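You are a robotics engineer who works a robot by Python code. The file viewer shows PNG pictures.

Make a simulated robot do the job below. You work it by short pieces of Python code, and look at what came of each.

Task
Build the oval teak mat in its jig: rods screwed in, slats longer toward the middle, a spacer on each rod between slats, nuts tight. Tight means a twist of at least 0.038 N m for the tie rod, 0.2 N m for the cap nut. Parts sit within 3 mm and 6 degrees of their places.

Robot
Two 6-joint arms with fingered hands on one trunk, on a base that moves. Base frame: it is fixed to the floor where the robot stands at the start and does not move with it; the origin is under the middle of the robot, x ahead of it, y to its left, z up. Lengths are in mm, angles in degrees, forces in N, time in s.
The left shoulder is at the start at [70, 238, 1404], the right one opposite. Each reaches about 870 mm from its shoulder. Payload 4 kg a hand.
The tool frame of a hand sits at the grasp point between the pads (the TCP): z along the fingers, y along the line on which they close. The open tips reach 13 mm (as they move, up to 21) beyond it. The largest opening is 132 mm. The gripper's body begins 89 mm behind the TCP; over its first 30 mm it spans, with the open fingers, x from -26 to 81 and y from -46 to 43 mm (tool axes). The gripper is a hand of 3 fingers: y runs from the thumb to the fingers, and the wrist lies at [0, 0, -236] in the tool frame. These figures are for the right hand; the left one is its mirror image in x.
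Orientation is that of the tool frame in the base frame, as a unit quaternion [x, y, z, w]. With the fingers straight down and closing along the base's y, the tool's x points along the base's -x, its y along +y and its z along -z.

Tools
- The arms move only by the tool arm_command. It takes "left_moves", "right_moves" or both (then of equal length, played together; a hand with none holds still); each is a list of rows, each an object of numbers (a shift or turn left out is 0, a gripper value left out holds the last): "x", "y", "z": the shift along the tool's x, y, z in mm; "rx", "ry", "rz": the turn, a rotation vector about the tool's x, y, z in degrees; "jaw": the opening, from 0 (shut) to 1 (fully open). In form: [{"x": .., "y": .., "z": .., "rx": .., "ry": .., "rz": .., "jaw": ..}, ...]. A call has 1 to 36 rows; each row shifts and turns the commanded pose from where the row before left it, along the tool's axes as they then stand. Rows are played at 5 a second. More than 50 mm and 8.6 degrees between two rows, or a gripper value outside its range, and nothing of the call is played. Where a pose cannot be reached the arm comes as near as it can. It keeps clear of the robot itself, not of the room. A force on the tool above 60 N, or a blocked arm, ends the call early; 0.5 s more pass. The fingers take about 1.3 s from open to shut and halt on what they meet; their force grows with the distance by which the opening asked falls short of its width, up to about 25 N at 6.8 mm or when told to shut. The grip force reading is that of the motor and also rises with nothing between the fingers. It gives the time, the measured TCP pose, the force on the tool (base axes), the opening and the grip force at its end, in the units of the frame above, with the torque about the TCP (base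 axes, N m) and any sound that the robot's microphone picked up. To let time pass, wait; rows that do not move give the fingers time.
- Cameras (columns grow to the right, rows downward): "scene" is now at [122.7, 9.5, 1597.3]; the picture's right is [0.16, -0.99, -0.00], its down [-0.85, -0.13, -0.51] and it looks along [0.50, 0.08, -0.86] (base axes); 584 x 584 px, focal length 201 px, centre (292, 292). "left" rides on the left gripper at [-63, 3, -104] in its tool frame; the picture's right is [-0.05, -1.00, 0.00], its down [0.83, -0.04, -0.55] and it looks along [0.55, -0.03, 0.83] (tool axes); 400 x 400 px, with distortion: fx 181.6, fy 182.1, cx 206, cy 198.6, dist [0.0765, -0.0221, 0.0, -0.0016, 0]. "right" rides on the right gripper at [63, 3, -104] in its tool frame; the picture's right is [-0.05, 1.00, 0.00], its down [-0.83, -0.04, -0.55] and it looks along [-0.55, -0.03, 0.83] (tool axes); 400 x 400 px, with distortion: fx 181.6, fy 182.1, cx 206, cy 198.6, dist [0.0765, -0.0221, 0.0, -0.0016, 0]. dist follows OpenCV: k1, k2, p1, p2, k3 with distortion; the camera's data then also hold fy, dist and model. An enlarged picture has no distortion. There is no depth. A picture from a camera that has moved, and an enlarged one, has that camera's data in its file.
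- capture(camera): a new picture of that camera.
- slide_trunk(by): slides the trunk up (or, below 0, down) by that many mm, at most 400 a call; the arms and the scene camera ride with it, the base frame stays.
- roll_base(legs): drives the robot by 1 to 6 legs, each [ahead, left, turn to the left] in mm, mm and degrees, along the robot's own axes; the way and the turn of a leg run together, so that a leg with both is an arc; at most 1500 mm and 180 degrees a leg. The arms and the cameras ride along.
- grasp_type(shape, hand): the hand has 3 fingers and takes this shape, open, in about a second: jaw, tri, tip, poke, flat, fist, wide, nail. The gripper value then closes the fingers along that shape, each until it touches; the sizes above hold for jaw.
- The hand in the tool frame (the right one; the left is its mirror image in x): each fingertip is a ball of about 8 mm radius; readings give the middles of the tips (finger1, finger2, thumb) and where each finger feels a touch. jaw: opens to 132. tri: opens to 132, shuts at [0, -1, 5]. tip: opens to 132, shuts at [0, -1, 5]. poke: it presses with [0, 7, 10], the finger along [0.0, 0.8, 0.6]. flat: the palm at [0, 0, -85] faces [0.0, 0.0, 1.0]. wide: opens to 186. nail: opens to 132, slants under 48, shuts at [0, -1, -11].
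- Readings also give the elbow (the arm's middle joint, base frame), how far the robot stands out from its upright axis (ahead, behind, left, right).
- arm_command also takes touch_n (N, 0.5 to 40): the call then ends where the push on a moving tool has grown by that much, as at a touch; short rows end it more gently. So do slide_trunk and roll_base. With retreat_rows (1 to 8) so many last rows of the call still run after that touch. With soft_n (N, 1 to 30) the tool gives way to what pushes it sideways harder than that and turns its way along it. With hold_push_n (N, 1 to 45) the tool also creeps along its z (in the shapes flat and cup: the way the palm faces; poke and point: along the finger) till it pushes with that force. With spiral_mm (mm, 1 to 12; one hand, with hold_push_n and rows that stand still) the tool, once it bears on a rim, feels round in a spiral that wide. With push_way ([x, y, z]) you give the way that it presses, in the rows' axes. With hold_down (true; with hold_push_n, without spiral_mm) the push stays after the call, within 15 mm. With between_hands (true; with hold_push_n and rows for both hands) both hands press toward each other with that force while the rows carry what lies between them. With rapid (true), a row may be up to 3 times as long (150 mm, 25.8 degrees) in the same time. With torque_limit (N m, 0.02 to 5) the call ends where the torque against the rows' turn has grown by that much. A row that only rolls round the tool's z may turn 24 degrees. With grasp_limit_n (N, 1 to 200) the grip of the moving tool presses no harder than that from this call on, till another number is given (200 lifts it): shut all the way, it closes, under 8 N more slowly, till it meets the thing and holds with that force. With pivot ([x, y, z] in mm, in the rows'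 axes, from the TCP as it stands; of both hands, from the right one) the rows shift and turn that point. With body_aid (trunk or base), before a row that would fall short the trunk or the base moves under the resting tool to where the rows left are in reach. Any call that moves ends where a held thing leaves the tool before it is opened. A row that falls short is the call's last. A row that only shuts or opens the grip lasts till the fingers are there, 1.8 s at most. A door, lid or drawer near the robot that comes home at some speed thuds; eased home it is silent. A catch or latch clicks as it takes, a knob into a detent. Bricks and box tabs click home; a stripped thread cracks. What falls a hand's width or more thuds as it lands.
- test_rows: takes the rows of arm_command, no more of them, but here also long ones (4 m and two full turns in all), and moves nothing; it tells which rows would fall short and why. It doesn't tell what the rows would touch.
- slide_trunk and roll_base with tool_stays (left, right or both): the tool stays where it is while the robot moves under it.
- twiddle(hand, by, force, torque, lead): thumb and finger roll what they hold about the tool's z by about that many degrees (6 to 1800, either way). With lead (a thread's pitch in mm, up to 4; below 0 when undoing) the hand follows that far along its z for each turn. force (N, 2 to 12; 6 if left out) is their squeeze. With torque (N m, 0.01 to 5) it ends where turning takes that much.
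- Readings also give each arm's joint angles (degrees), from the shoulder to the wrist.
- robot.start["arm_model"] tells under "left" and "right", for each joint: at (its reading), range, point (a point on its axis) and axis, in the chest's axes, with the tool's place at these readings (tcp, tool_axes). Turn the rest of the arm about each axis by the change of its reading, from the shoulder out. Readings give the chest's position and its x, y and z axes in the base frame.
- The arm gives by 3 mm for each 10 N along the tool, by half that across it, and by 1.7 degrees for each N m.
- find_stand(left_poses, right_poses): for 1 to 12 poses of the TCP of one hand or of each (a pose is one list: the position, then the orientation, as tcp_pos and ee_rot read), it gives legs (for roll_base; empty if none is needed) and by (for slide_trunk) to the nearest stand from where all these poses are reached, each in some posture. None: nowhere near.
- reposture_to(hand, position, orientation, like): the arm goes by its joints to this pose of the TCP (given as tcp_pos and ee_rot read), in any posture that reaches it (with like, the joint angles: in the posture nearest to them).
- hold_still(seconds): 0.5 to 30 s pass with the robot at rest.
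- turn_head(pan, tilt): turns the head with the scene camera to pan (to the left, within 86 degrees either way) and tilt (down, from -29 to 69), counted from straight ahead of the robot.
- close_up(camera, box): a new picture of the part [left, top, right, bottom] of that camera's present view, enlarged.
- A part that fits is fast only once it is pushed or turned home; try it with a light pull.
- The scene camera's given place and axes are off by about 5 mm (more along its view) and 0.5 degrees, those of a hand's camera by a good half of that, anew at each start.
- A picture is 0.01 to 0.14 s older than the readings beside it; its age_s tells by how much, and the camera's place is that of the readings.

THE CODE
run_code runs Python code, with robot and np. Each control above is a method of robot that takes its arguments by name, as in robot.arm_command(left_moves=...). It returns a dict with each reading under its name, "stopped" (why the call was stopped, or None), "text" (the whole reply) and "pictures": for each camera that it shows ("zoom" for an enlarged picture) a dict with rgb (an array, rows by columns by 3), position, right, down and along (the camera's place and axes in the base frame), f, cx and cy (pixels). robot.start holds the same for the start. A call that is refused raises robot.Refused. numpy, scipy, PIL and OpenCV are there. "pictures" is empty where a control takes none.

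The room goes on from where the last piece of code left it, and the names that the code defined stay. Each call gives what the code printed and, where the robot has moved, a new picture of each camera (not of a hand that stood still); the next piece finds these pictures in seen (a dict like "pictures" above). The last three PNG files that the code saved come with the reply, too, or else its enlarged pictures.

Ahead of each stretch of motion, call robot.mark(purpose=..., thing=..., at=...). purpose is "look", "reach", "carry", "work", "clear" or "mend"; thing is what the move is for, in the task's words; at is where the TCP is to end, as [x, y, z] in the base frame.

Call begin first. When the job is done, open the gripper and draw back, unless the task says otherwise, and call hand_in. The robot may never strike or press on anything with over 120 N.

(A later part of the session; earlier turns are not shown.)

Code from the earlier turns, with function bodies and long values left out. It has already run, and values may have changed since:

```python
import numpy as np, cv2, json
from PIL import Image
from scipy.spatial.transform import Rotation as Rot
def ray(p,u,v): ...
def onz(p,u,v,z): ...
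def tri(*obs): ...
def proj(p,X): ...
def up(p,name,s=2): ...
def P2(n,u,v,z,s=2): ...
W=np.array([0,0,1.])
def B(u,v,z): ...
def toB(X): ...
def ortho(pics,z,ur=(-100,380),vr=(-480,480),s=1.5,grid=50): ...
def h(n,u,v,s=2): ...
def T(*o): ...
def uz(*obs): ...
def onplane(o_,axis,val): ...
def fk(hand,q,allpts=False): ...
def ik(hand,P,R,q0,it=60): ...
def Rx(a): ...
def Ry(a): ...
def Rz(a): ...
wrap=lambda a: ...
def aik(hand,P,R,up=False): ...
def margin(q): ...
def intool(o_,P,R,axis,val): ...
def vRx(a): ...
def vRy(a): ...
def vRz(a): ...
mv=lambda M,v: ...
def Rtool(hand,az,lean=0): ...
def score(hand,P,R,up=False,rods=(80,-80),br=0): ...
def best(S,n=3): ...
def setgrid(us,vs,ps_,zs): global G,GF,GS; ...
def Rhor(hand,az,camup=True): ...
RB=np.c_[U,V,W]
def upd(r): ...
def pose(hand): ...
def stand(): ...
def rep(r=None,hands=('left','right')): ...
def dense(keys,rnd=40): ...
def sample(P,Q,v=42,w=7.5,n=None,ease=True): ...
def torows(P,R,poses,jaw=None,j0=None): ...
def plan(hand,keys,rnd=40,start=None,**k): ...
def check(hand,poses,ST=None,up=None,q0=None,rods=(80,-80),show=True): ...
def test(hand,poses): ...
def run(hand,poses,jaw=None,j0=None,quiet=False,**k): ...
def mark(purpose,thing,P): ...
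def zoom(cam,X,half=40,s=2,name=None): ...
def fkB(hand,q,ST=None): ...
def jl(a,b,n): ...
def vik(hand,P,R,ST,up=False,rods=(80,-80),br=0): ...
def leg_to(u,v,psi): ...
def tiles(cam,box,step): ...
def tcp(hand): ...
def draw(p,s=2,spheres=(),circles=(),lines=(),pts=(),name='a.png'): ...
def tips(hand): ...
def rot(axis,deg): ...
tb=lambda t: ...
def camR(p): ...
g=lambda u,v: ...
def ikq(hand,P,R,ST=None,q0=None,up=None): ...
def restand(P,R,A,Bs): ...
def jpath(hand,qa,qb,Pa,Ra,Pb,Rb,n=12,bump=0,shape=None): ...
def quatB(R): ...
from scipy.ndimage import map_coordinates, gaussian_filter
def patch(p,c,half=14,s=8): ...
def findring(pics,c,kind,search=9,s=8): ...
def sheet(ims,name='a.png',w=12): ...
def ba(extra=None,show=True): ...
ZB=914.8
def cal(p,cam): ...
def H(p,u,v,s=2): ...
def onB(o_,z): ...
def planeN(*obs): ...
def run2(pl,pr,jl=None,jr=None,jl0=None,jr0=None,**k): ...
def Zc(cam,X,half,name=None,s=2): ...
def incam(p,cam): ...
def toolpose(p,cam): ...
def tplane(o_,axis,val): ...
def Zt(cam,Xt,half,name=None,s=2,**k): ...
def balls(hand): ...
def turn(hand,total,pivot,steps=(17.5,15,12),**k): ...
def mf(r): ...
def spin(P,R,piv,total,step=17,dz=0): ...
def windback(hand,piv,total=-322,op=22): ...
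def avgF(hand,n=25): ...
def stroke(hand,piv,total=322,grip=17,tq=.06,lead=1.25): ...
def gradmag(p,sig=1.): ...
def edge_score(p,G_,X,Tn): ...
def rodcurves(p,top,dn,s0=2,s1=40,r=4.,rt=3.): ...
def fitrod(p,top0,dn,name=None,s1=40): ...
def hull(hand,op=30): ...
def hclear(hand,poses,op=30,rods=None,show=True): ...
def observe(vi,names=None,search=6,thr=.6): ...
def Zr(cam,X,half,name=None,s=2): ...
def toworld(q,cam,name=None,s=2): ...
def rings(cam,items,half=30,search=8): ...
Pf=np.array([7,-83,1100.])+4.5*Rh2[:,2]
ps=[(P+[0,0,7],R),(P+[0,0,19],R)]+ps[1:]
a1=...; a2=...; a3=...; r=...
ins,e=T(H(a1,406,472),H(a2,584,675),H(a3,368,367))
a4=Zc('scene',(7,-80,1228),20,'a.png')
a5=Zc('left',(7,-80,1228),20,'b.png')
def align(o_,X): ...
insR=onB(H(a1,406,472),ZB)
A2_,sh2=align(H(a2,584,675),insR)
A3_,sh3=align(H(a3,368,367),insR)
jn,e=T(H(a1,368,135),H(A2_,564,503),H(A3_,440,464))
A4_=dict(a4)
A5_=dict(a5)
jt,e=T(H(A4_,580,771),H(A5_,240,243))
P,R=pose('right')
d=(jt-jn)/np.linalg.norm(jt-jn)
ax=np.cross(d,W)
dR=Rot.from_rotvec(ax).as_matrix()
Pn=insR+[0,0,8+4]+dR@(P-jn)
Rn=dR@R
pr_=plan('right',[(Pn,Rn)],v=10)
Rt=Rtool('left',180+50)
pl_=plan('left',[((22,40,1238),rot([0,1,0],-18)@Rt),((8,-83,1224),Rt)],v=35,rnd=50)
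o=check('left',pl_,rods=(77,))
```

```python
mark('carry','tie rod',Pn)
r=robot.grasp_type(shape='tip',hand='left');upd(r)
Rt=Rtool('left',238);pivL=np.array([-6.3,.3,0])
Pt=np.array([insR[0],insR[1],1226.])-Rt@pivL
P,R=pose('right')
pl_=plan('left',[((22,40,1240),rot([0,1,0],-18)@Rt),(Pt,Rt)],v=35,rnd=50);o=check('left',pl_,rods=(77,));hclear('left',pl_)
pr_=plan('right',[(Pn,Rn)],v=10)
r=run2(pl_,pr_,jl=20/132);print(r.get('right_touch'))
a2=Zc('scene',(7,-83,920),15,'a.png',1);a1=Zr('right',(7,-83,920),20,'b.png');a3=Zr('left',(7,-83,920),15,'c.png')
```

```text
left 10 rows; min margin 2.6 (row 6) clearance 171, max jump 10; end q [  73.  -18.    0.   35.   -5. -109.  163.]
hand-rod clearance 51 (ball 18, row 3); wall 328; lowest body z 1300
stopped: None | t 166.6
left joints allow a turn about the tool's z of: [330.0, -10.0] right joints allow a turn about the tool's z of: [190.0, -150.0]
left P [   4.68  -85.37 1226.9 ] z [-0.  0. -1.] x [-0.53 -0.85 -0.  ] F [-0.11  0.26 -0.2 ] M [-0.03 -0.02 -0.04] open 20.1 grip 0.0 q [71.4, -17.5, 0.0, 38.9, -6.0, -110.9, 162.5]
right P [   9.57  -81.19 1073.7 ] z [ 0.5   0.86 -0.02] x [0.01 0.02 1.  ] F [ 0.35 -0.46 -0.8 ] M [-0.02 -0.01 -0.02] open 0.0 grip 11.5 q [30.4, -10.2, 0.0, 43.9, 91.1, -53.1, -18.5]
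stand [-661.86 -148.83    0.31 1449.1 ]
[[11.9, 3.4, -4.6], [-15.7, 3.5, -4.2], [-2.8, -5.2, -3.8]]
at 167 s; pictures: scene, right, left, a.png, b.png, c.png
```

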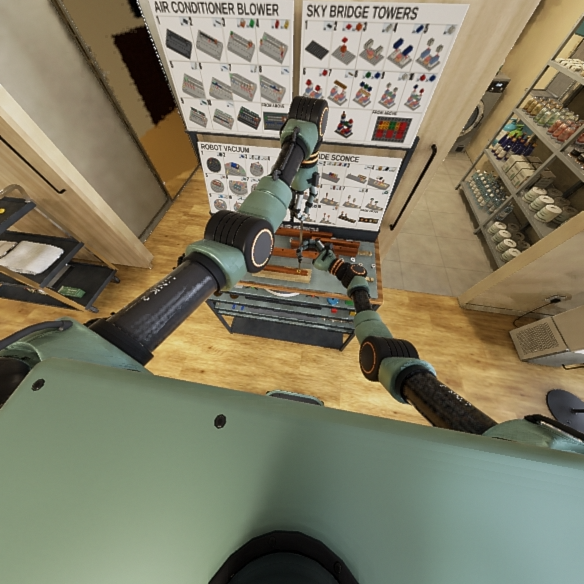

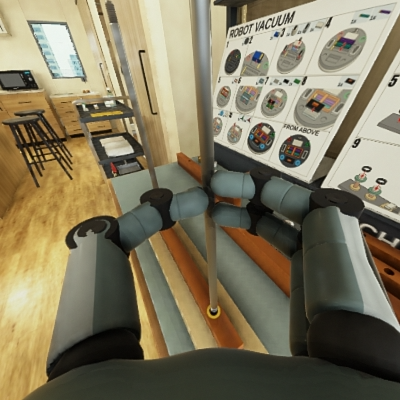

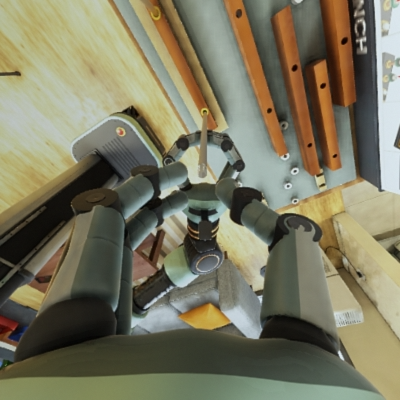

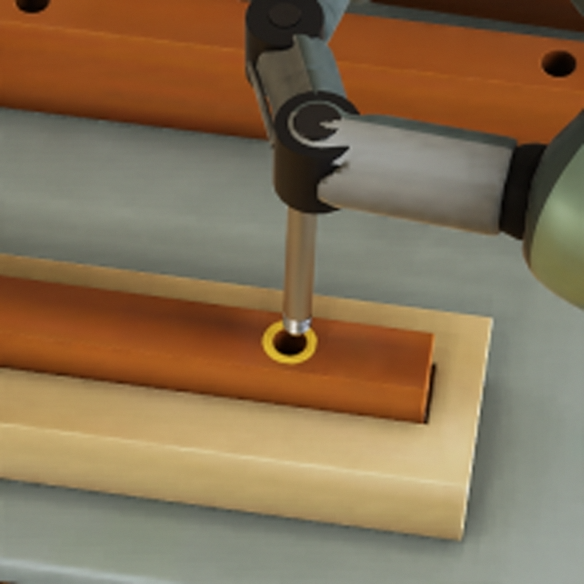

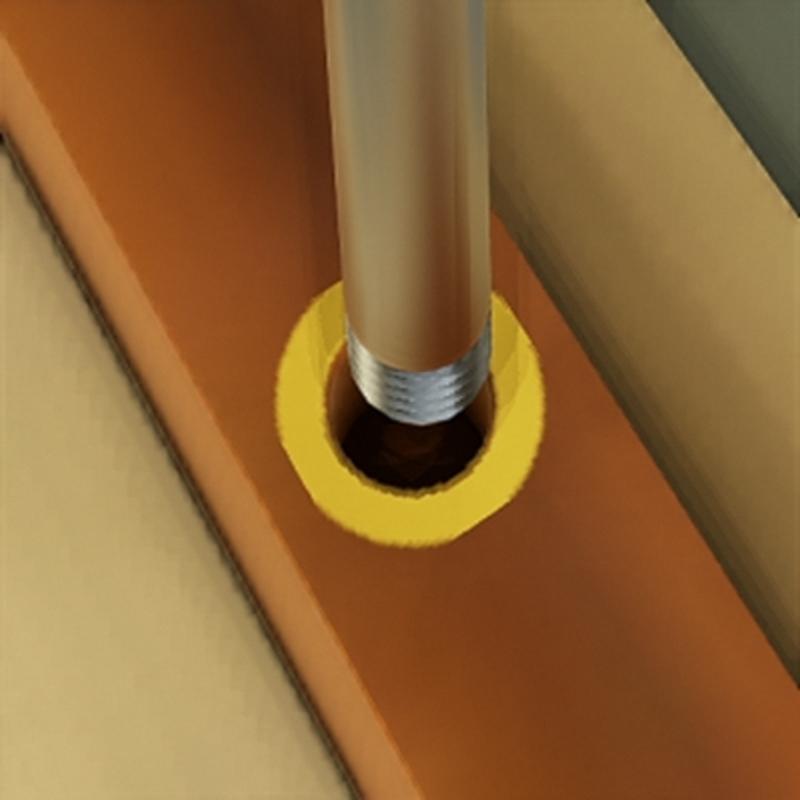

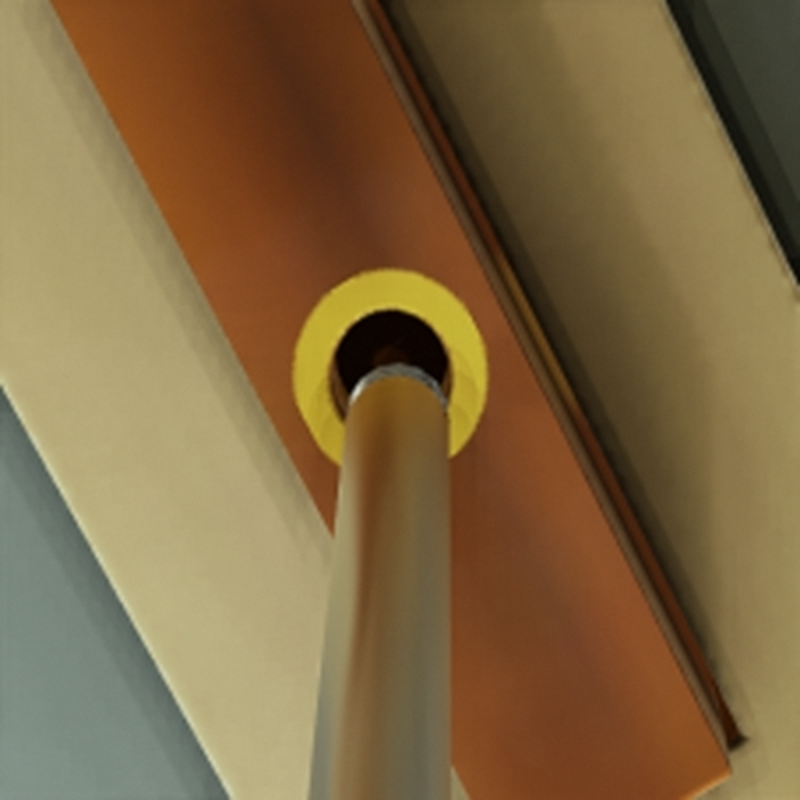

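```python
insR=onB(H(a1,411,401),ZB)
A2_,sh2=align(H(a2,290,342,1),insR);A3_,sh3=align(H(a3,390,375),insR)
jn,e=T(H(a1,419,306),H(A2_,298,315,1),H(A3_,395,436));print('low junction',jn,e,'offset',jn-insR)
q=Zt('left',(-6,0,23),40);x=fitrod(q,(-6.3,0,23),(0,0,1),'a.png');print(x)
print('insert in left tool',pose('left')[1].T@(onB(H(a3,390,375),ZB)-pose('left')[0]))
```

```text
low junction [  8.24 -83.27 928.97] [0.4, 0.3, 0.2] offset [-0.54 -1.91 14.17]
[-1.48  0.79 23.8 ]
insert in left tool [ -3.39   0.24 312.11]
at 167 s; pictures: a.png
```

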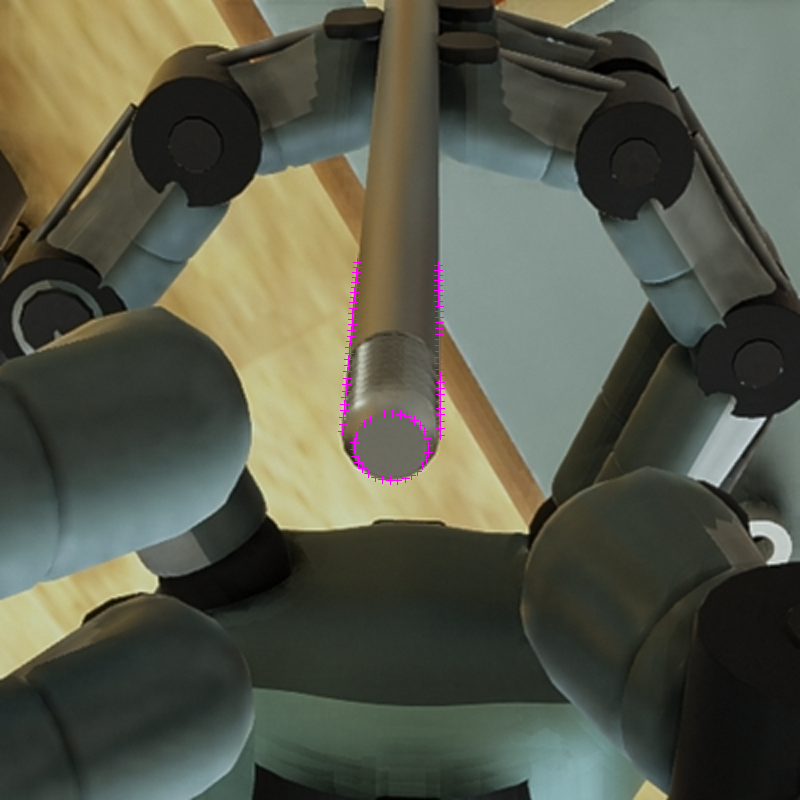

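```python
P,R=pose('right');mark('carry','tie rod',P+[.5,1.9,-13])
ps=[(P+np.array([.5*min(1,(i+1)/2),1.9*min(1,(i+1)/2),-z]),R) for i,z in enumerate((.5,2,4,6,8,9.5,11,12.3,13.5,14.7,16,17))]
r=run('right',ps,touch_n=2);print(r.get('right_touch'))
a1=Zr('right',(7,-83,920),20,'b.png')
q=Zt('left',(-3,1,37),40);x=fitrod(q,(-3.4,1.4,37),(0,0,1),'a.png');print(x,pose('left')[0][2]-x[2])
```

```text
stopped: stopped in row 9 (right hand): the force on the tool changed by as much as was asked; the commanded pose now lies on the row's line, as far along as the tool got | t 169.0
right joints allow a turn about the tool's z of: [190.0, -150.0] stopped in row 9 (right hand): the force on the tool changed by as much as was asked; the commanded pose now lies on the row's line, as far along as the tool got
right P [  10.    -80.39 1064.4 ] z [ 0.5   0.86 -0.02] x [0.01 0.02 1.  ] F [ 0.13  0.06 -0.2 ] M [0.02 0.01 0.01] open 0.0 grip 12.0 q [32.1, -10.1, 0.0, 39.0, 93.8, -53.2, -22.4]
stand [-661.86 -148.83    0.31 1449.1 ]
[[12.4, 2.5, -3.8], [-14.6, 3.1, -3.9], [-3.1, -5.2, -3.5]]
[-3.19  0.45 34.04] 1192.755571798304
at 169 s; pictures: scene, right, b.png, a.png
```

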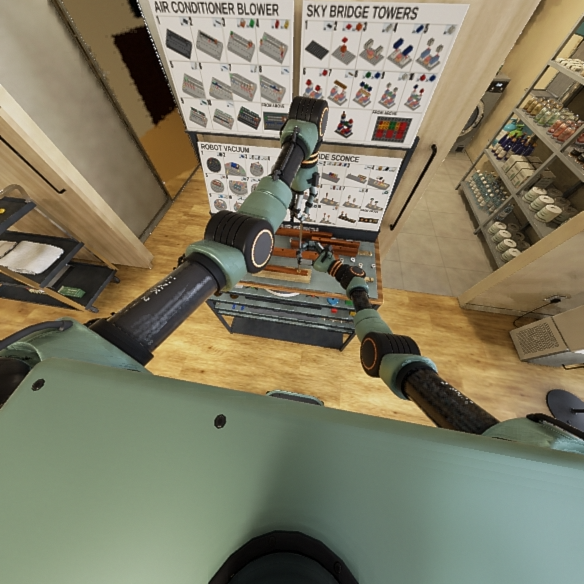

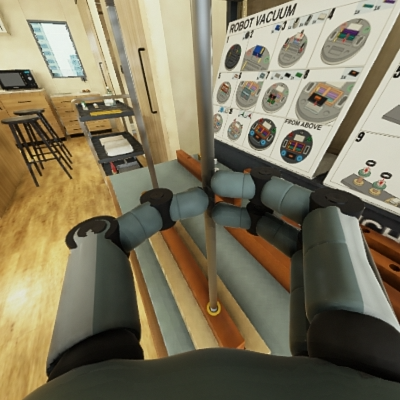

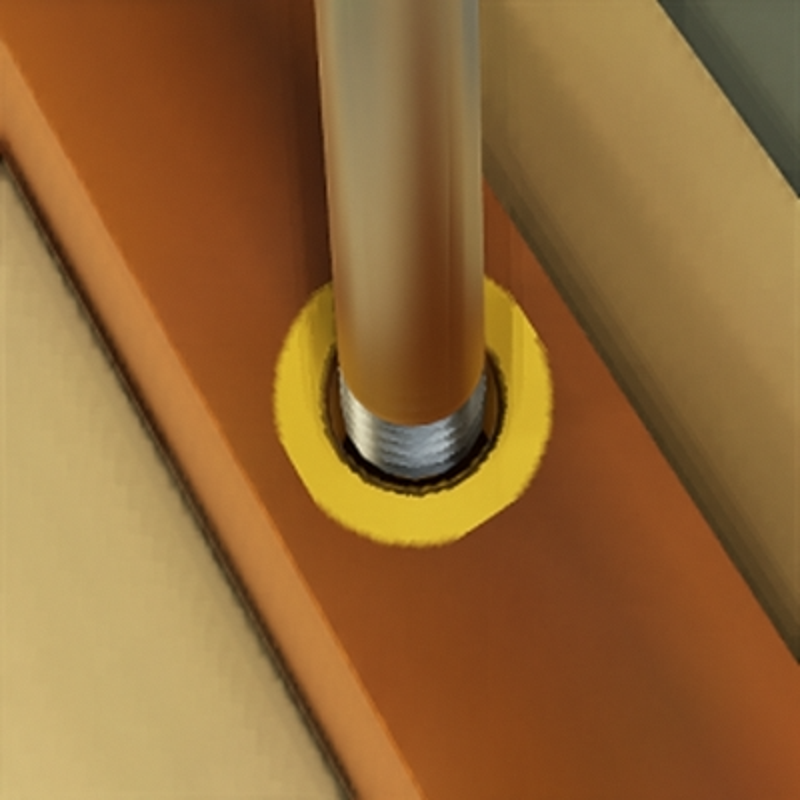

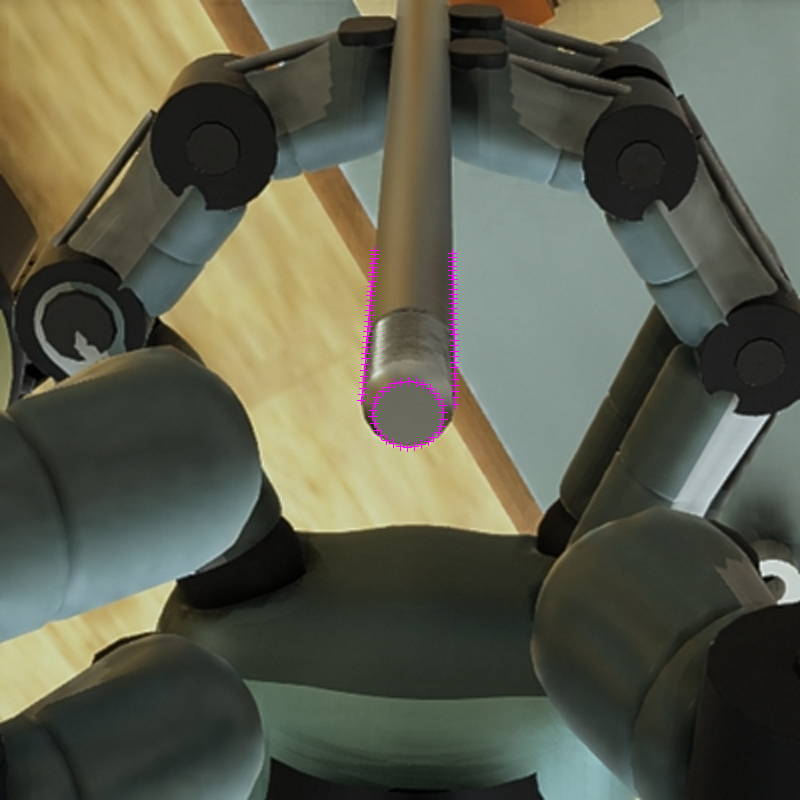

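```python
P,R=pose('left');pivL=np.array([-6.1,.8,0]);dl=R@(np.array([x[0],x[1],0])-pivL)
ps=[(P+dl*f+R[:,2]*dz,R) for f,dz in ((.5,5),(1,15),(1,28),(1,40),(1,48),(1,51))]
mark('reach','tie rod',ps[-1][0])
r=run('left',ps)
q=Zt('left',(-4,0,0),45);x=fitrod(q,(-6.1,.8,-17),(0,0,1));print(x)
draw(q,2,spheres=balls('left'),pts=list(rodcurves(q,x,np.array([0,0,1.]))[0]),name='a.png');
```

```text
stopped: None | t 170.4
left joints allow a turn about the tool's z of: [330.0, -10.0]
left P [   4.    -89.52 1175.2 ] z [-0.  0. -1.] x [-0.53 -0.85 -0.  ] F [ 0.43  0.26 -0.6 ] M [ 0.01  0.03 -0.02] open 20.1 grip 0.1 q [66.6, -17.7, 0.0, 38.5, -7.4, -105.9, 162.3]
stand [-661.86 -148.83    0.31 1449.1 ]
[ -5.81   1.62 -17.06]
at 170 s; pictures: scene, left, a.png
```

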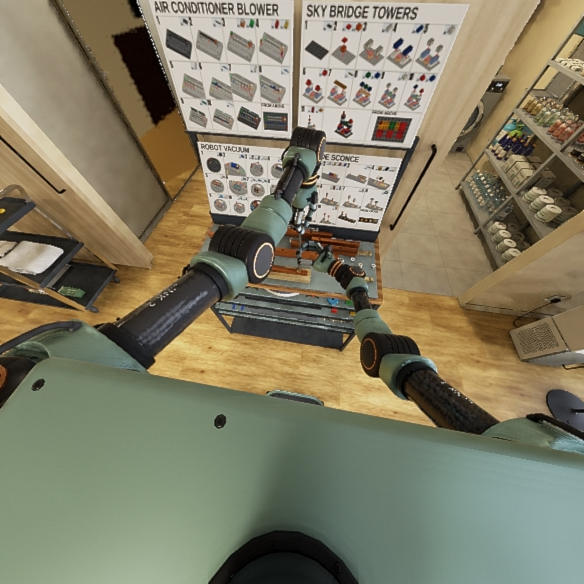

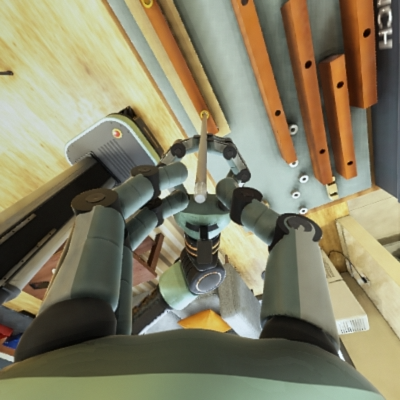

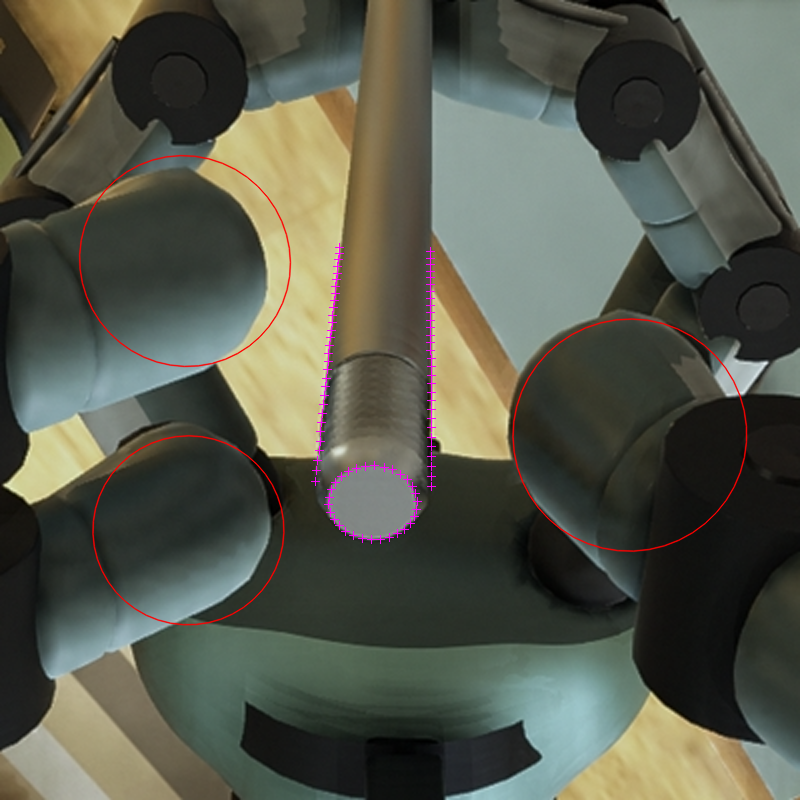

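```python
mark('work','tie rod',pose('left')[0])
r=robot.arm_command(left_moves=[{'jaw':0}],grasp_limit_n=14);upd(r);tc=r.get('left_touch');print(r['left_grasp_force'],tc)
cs=[t for t in (tc or []) if t]
if len(cs)==2:
    r=robot.arm_command(right_moves=[{'jaw':20/132}]);upd(r);print(r.get('left_touch'))
    g0=Zr('right',(7,-83,920),20)
    pivL=np.array([-5.8,.9,0])
    r=turn('left',322,pivL,steps=(17.5,),hold_push_n=2,torque_limit=.06);rep(r,('left',));print(r.get('left_touch'))
    g1=Zr('right',(7,-83,920),20);Image.fromarray(np.hstack([g0['rgb'],g1['rgb']])).resize((1600,800),Image.BICUBIC).save('a.png')
    q=Zt('left',(-4,0,0),45,'b.png',s=1)
```

```text
14.5 [[-9.0, 5.6, 5.1], None, [-2.9, -0.6, 3.6]]
[[-8.5, 6.1, 5.3], None, [-2.2, -0.7, 3.5]]
stopped: None | t 177.8
left joints allow a turn about the tool's z of: [10.0, -330.0]
left P [   5.95  -90.83 1171.9 ] z [-0.  0. -1.] x [ 0.1  -0.99 -0.  ] F [ 0.17 -0.39  2.4 ] M [0.03 0.01 0.  ] open 0.0 grip 13.6 q [68.2, -17.6, 0.0, 35.1, -6.8, -104.0, -159.3]
stand [-661.86 -148.83    0.31 1449.3 ]
[[-8.5, 6.6, 5.3], None, [-3.2, -0.2, 4.2]]
at 178 s; pictures: scene, right, left, a.png, b.png
```

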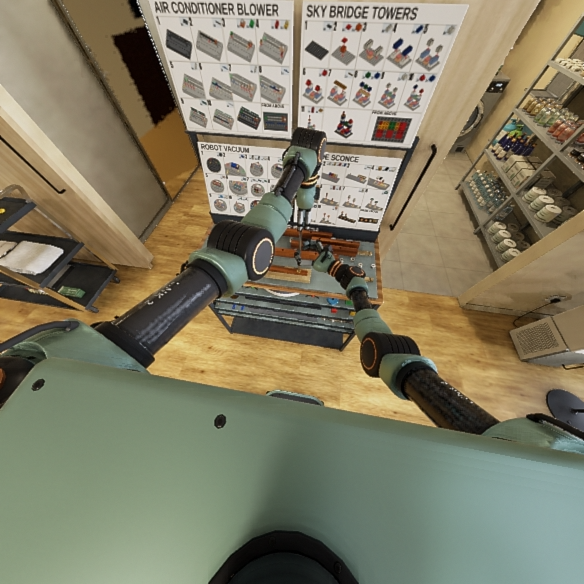

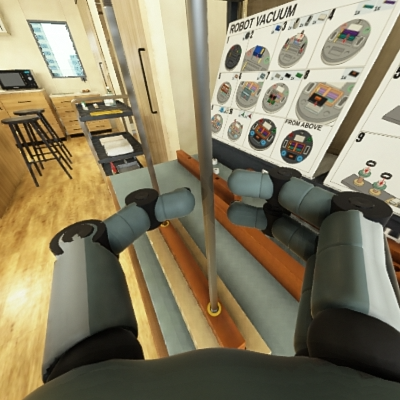

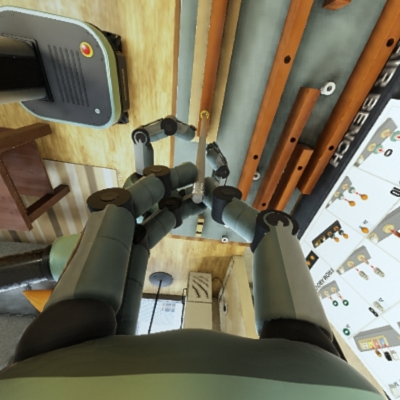

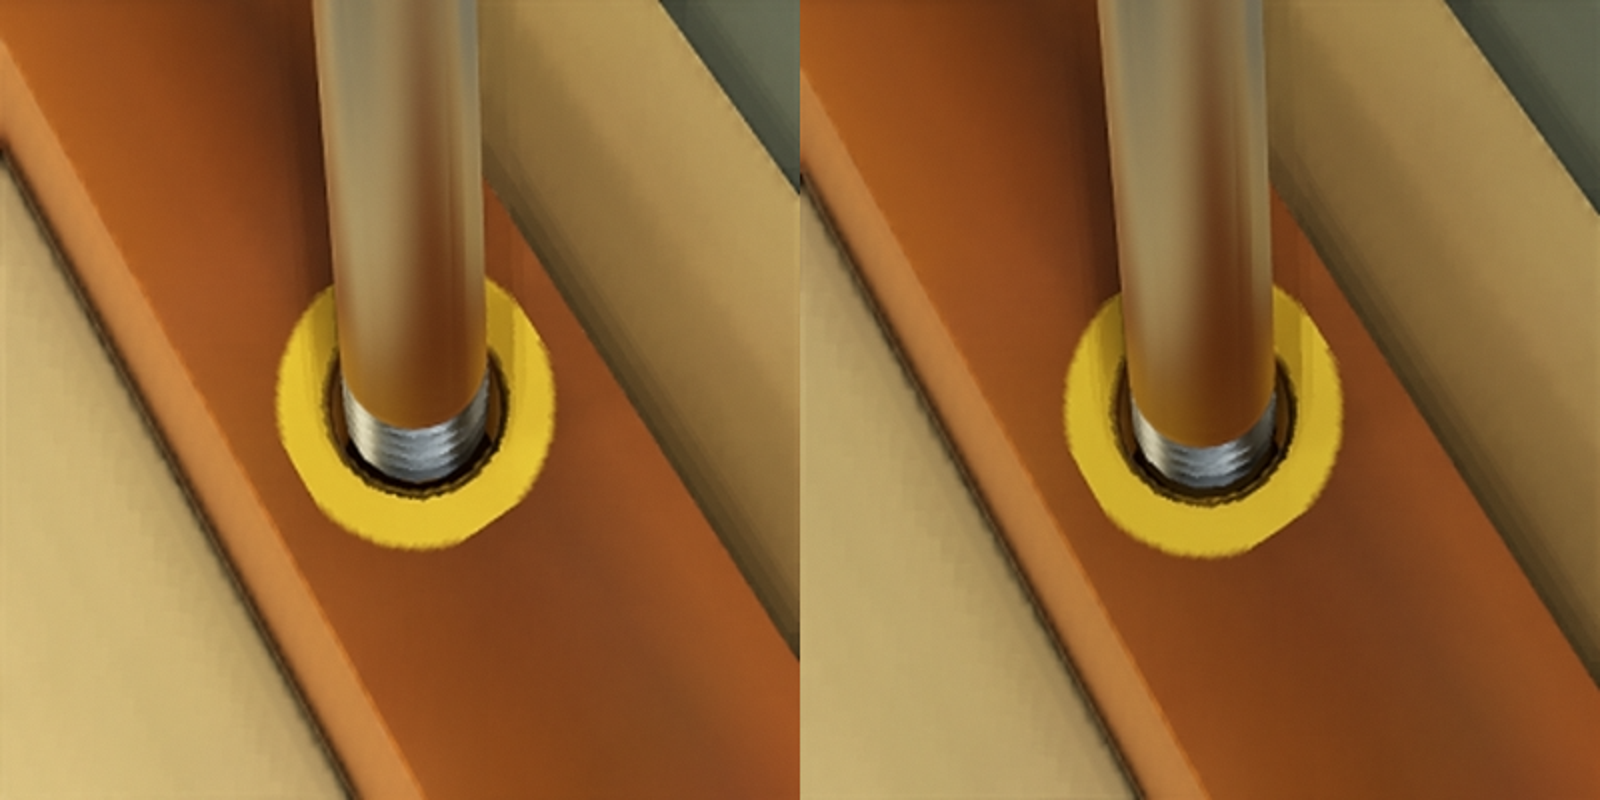

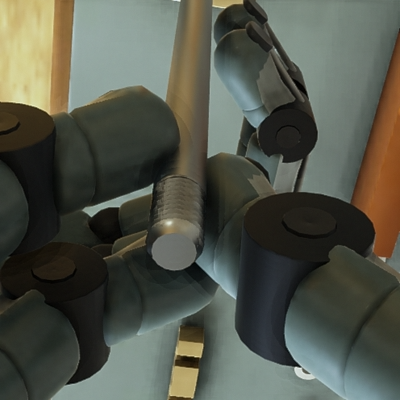

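```python
def jheight(p,cy,jy,cx):
    c=onB(H(p,cx,cy),ZB);o,d=ray(*H(p,cx,jy));o=toB(o);d=RB.T@d
    hd=np.linalg.norm(d[:2]);dist=np.linalg.norm(c[:2]-o[:2])-4
    return o[2]+d[2]*dist/hd-ZB
print(jheight(g0,404,430,415),jheight(g1,411,447,403))
mark('work','tie rod',pose('left')[0])
r=windback('left',pivL);print(r['stopped'])
q=Zt('left',(-4,0,0),45);x=fitrod(q,(-5.8,1.6,-19),(0,0,1),'b.png');print(x,pose('left')[0][2]-x[2])
g2=Zr('right',(7,-83,920),20,'a.png')
```

```text
5.836457472199072 4.754541581775811
None
[ -4.73   1.71 -18.61] 1190.3058123952017
at 183 s; pictures: scene, left, b.png, a.png
```

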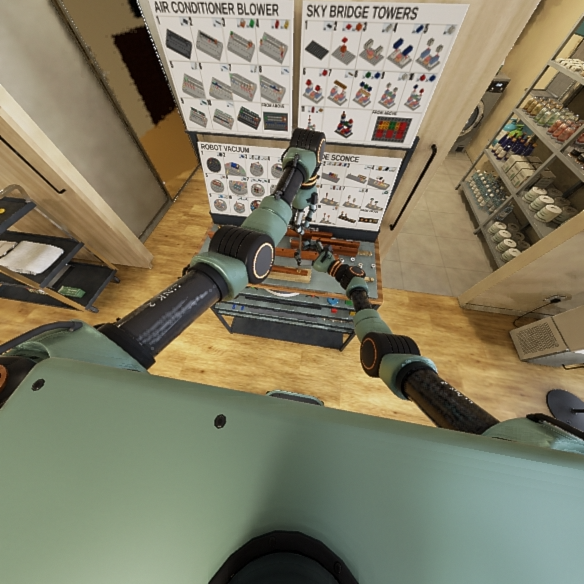

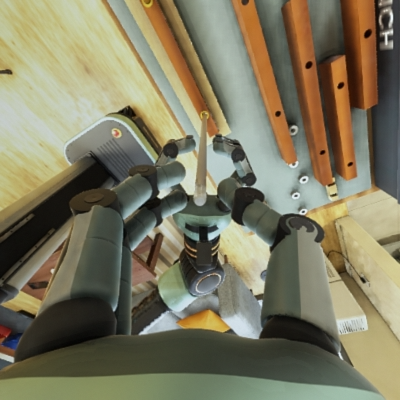

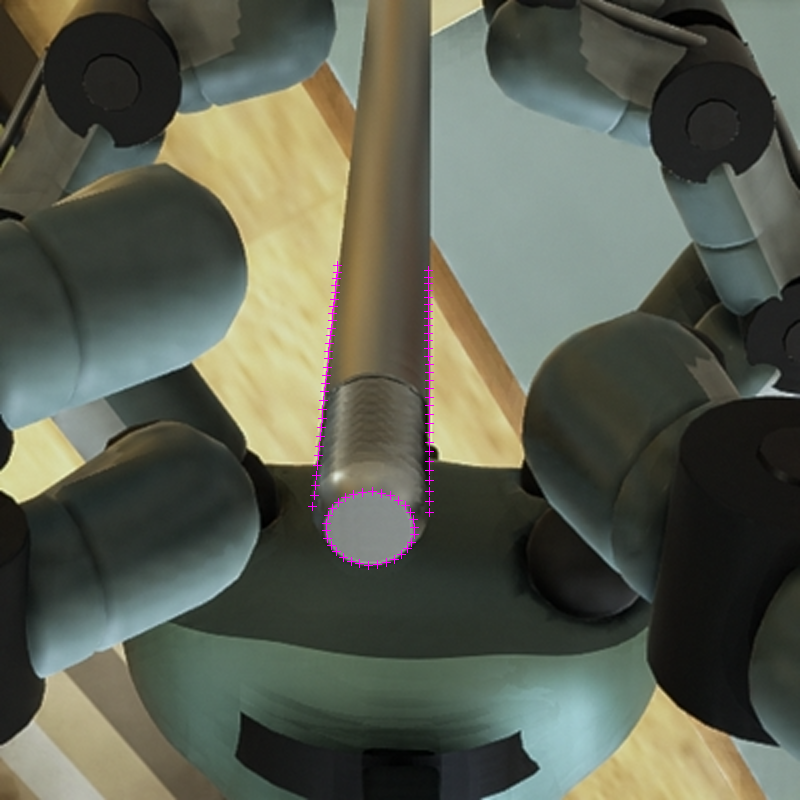

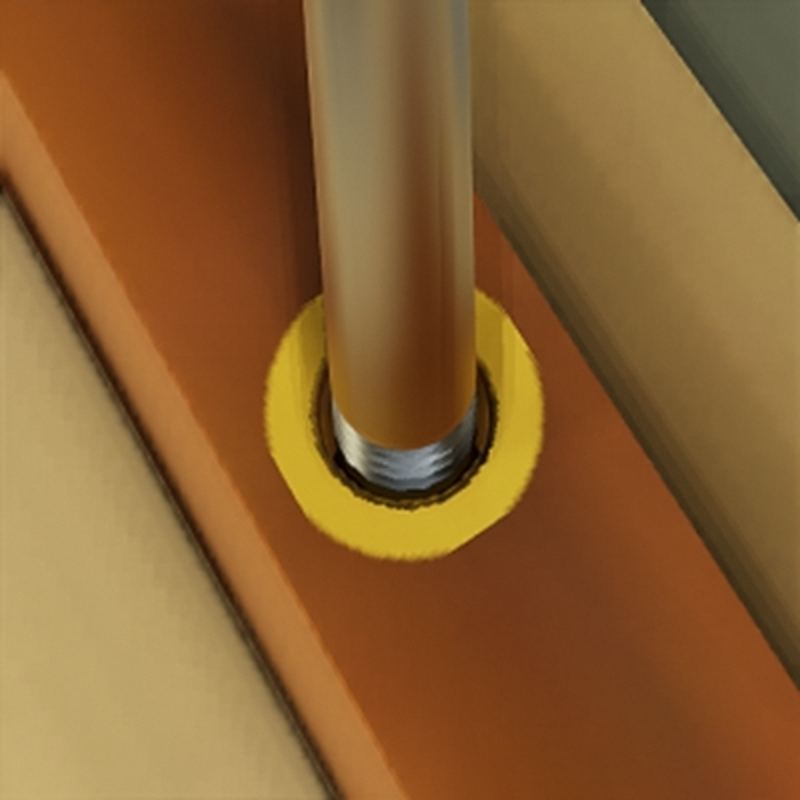

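```python
def jauto(p,c0=(8.5,-82,ZB)):
    """height of the thread's upper edge over the ring"""
    r=findring([p],np.array(c0,float),'insert',4);c=r[0]
    o=toB(p['position']);w=(o-c)[:2];w/=np.linalg.norm(w)
    zs=np.arange(-1,8,.05);sc=[]
    im=p['rgb'].astype(float);f=gaussian_filter(im[...,0]-im[...,2],.8)
    for z in zs:
        X=np.array([B(*(c[:2]+4*(Rz(a)[:2,:2]@w)),ZB+z) for a in range(-25,26,5)]);qq=proj(p,X);sc.append(map_coordinates(f,[qq[:,1],qq[:,0]],order=1).mean())
    g=np.gradient(gaussian_filter(np.array(sc),2));return round(float(zs[g.argmax()]),2),c[:2]
print(jauto(g0),jauto(g1),jauto(g2))
r=stroke('left',np.array([-5.3,1.2,0]),grip=17,tq=.04)
g3=Zr('right',(7,-83,920),20,'a.png');print(jauto(g3))
```

```text
(5.3, array([  8.71, -81.34])) (4.15, array([  8.26, -81.53])) (4.2, array([  8.71, -81.26]))
shut 16.8 [[-8.1, 5.1, 6.1], None, [-2.3, -1.4, 2.8]]
stopped: None | t 190.0
left joints allow a turn about the tool's z of: [10.0, -330.0]
left P [   8.83  -90.9  1171.3 ] z [-0.  0. -1.] x [ 0.11 -0.99 -0.  ] F [ 0.22 -0.52 -0.3 ] M [-0.    0.04  0.  ] open 0.0 grip 17.1 q [68.1, -17.5, 0.0, 34.9, -6.8, -103.9, -159.4]
stand [-661.86 -148.83    0.31 1448.8 ]
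[[-8.6, 4.9, 5.7], None, [-2.1, -1.4, 2.9]]
(3.05, array([  9.09, -82.28]))
at 190 s; pictures: scene, left, a.png
```

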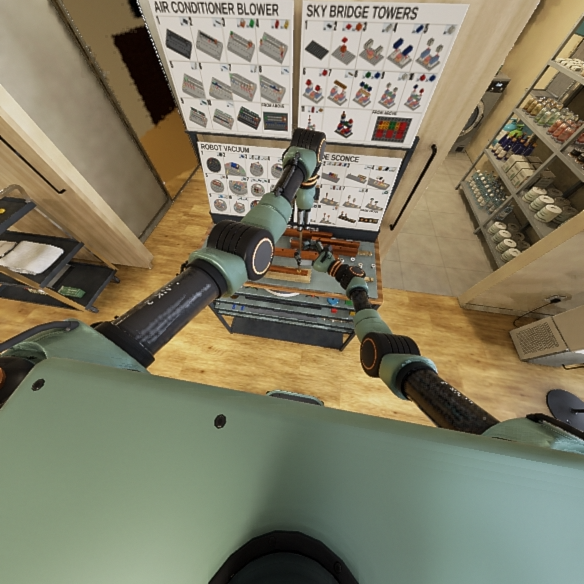

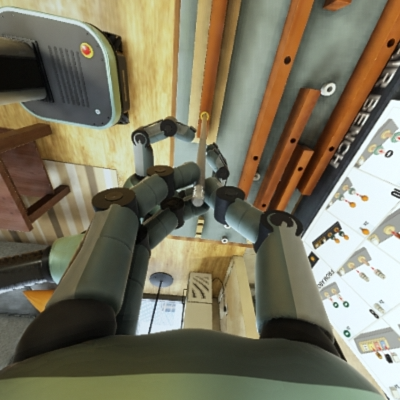

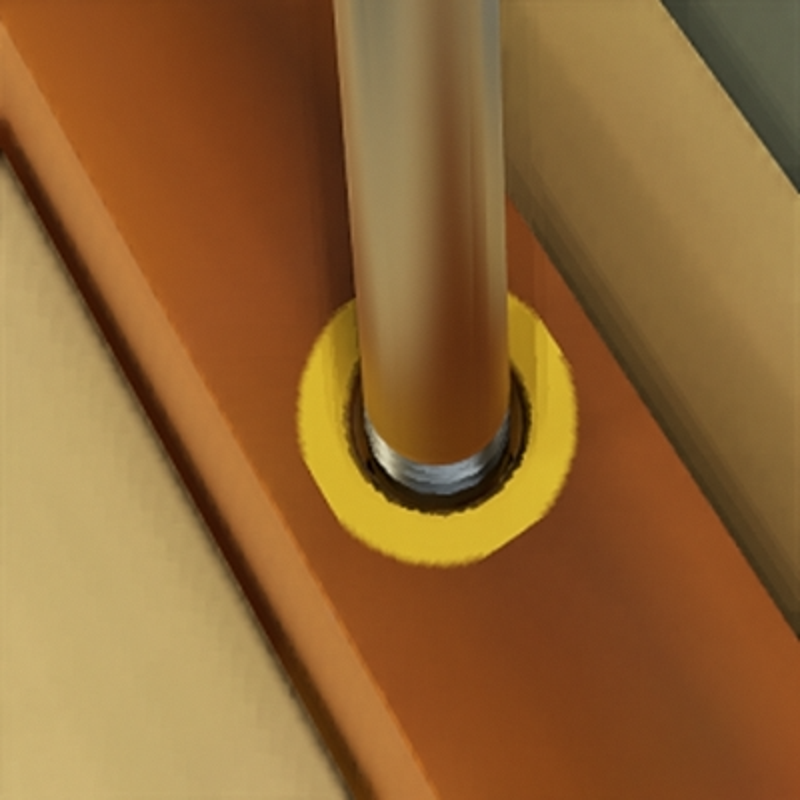

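```python
pv=np.array([-5.3,1.2,0]);prev=3.05
for i in range(3):
    mark('work','tie rod',pose('left')[0])
    r=windback('left',pv)
    q=Zt('left',(-4,0,0),45);x=fitrod(q,(-5.3,1.7,-19),(0,0,1));print('rod',x,pose('left')[0][2]-x[2])
    if r['stopped'] or np.linalg.norm(x[:2]-[-5.3,1.8])>2: print('look');break
    r=stroke('left',pv,grip=18,tq=.04)
    g3=Zr('right',(7,-83,920),20,'a.png');j=jauto(g3)[0];print('edge',j)
    if r['stopped'] or not r.get('left_touch') or prev-j<.8: break
    prev=j
q=Zt('left',(-4,0,0),45,'b.png',s=1)
```

```text
rod [ -4.12   0.89 -18.51] 1189.5080530701382
shut 17.6 [[-6.8, 5.1, 5.2], None, [-2.0, -0.9, 2.6]]
stopped: None | t 201.4
left joints allow a turn about the tool's z of: [10.0, -330.0]
left P [   7.99  -87.87 1169.2 ] z [-0.01 -0.   -1.  ] x [ 0.11 -0.99  0.  ] F [-0.63  1.11  1.  ] M [ 0.01 -0.    0.03] open 0.2 grip 9.7 q [67.9, -17.3, 0.0, 35.1, -6.5, -103.8, -159.5]
stand [-661.86 -148.83    0.31 1448.4 ]
[[-6.6, 5.1, 5.6], None, [-1.1, -0.8, 4.0]]
edge 1.95
rod [ -4.61   1.19 -19.36] 1187.5628825554847
shut 15.5 [[-8.1, 4.7, 6.7], None, [-2.3, -0.6, 2.6]]
stopped: None | t 213.0
left joints allow a turn about the tool's z of: [10.0, -330.0]
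left P [   8.38  -89.32 1168.4 ] z [-0.  0. -1.] x [ 0.11 -0.99 -0.  ] F [0.37 0.39 0.3 ] M [0.01 0.03 0.  ] open 0.1 grip 17.7 q [67.5, -17.5, 0.0, 35.4, -6.9, -103.6, -159.3]
stand [-661.86 -148.83    0.31 1448.9 ]
[[-8.5, 4.1, 4.5], None, [-2.0, -1.2, 3.7]]
edge 1.0
rod [ -4.79   1.07 -20.55] 1187.04612078856
shut 17.5 [[-8.5, 4.9, 5.3], None, [-0.8, -0.7, 2.7]]
stopped: None | t 224.6
left joints allow a turn about the tool's z of: [10.0, -330.0]
left P [   7.77  -90.05 1164.7 ] z [-0.    0.01 -1.  ] x [ 0.1  -0.99 -0.01] F [ 1.2   1.67 -0.4 ] M [-0.04 -0.04  0.01] open 0.0 grip 8.4 q [67.7, -17.6, 0.0, 34.8, -7.1, -103.4, -159.4]
stand [-661.86 -148.83    0.31 1448.5 ]
None
edge 0.4
at 225 s; pictures: scene, left, a.png, b.png
```

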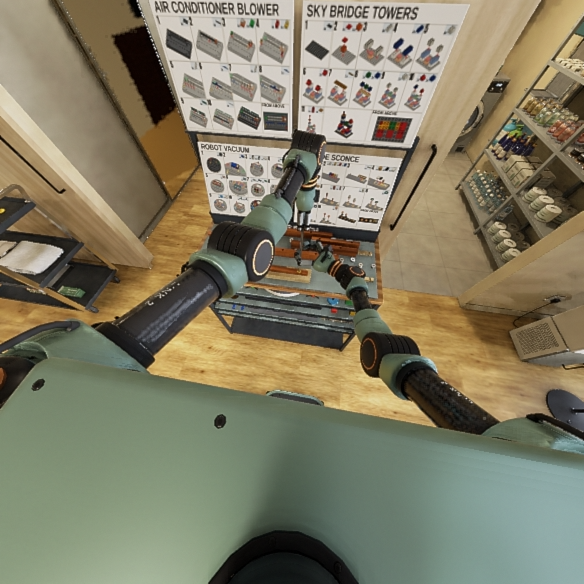

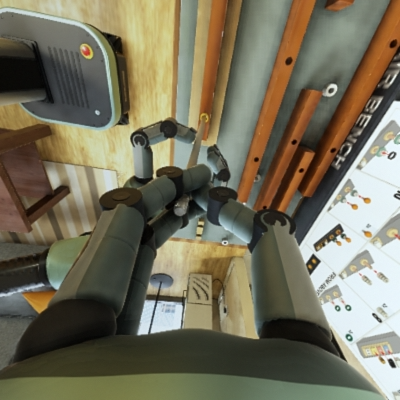

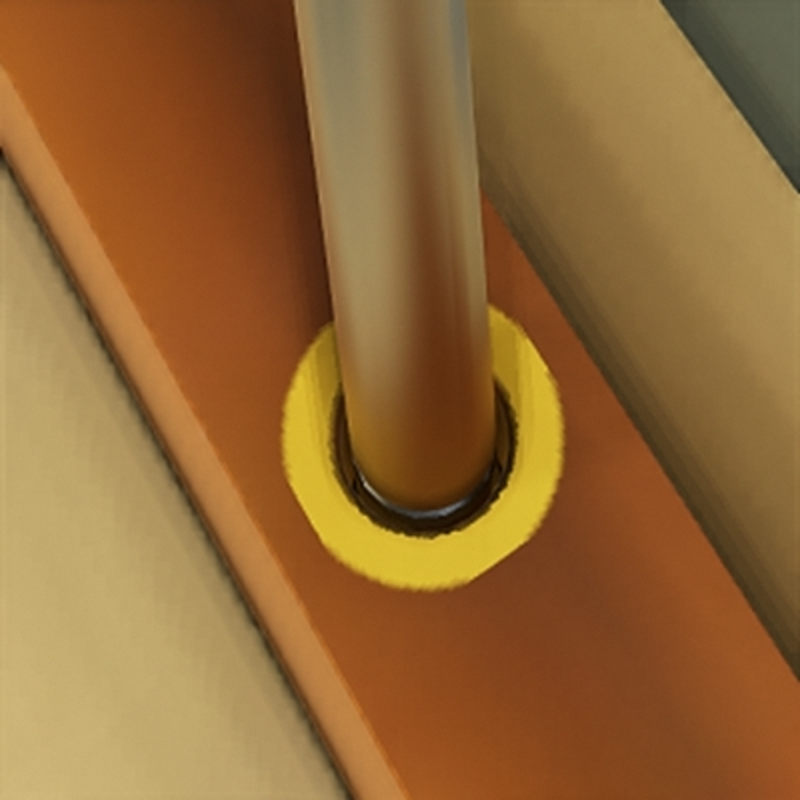

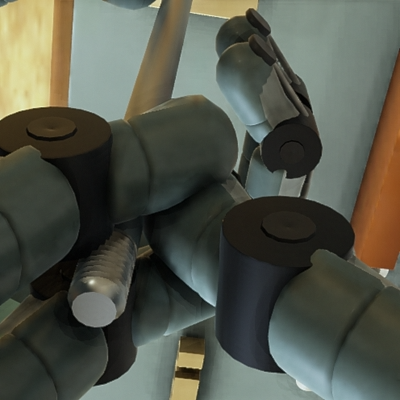

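```python
mark('mend','tie rod',pose('left')[0])
P,R=pose('left');free=np.array([-4.7,.5,0]);want=np.array([-6.2,.6,0]);X0=P+R@free
ps=[]
for f,a in ((.2,-6),(.4,-18),(.6,-32),(.8,-46),(1,-60),(1,-76),(1,-92),(1,-104),(1,-110)):
    Rk=R@Rz(a);ps.append((X0+np.array([0,0,2.*f])-Rk@(free+(want-free)*f),Rk))
r=robot.arm_command(left_moves=[{'jaw':24/132}]+torows(P,R,ps));rep(r,('left',))
q=Zt('left',(-4,0,0),45);x=fitrod(q,(-6.2,1.4,-19),(0,0,1),'b.png');print(x,pose('left')[0][2]-x[2])
g3=Zr('right',(7,-83,920),20,'a.png');print(jauto(g3))
```

```text
stopped: None | t 228.3
left joints allow a turn about the tool's z of: [120.0, -220.0]
left P [  11.34  -81.89 1166.9 ] z [-0.  0. -1.] x [0.9  0.44 0.  ] F [ 0.67 -0.48  0.  ] M [ 0.01 -0.01  0.  ] open 24.2 grip 0.1 q [68.5, -16.6, 0.0, 33.4, -6.5, -102.7, -50.1]
stand [-661.86 -148.83    0.31 1448.5 ]
[ -5.57   1.23 -14.13] 1181.030525679888
(0.5, array([  9.2, -82.5]))
at 228 s; pictures: scene, left, b.png, a.png
```

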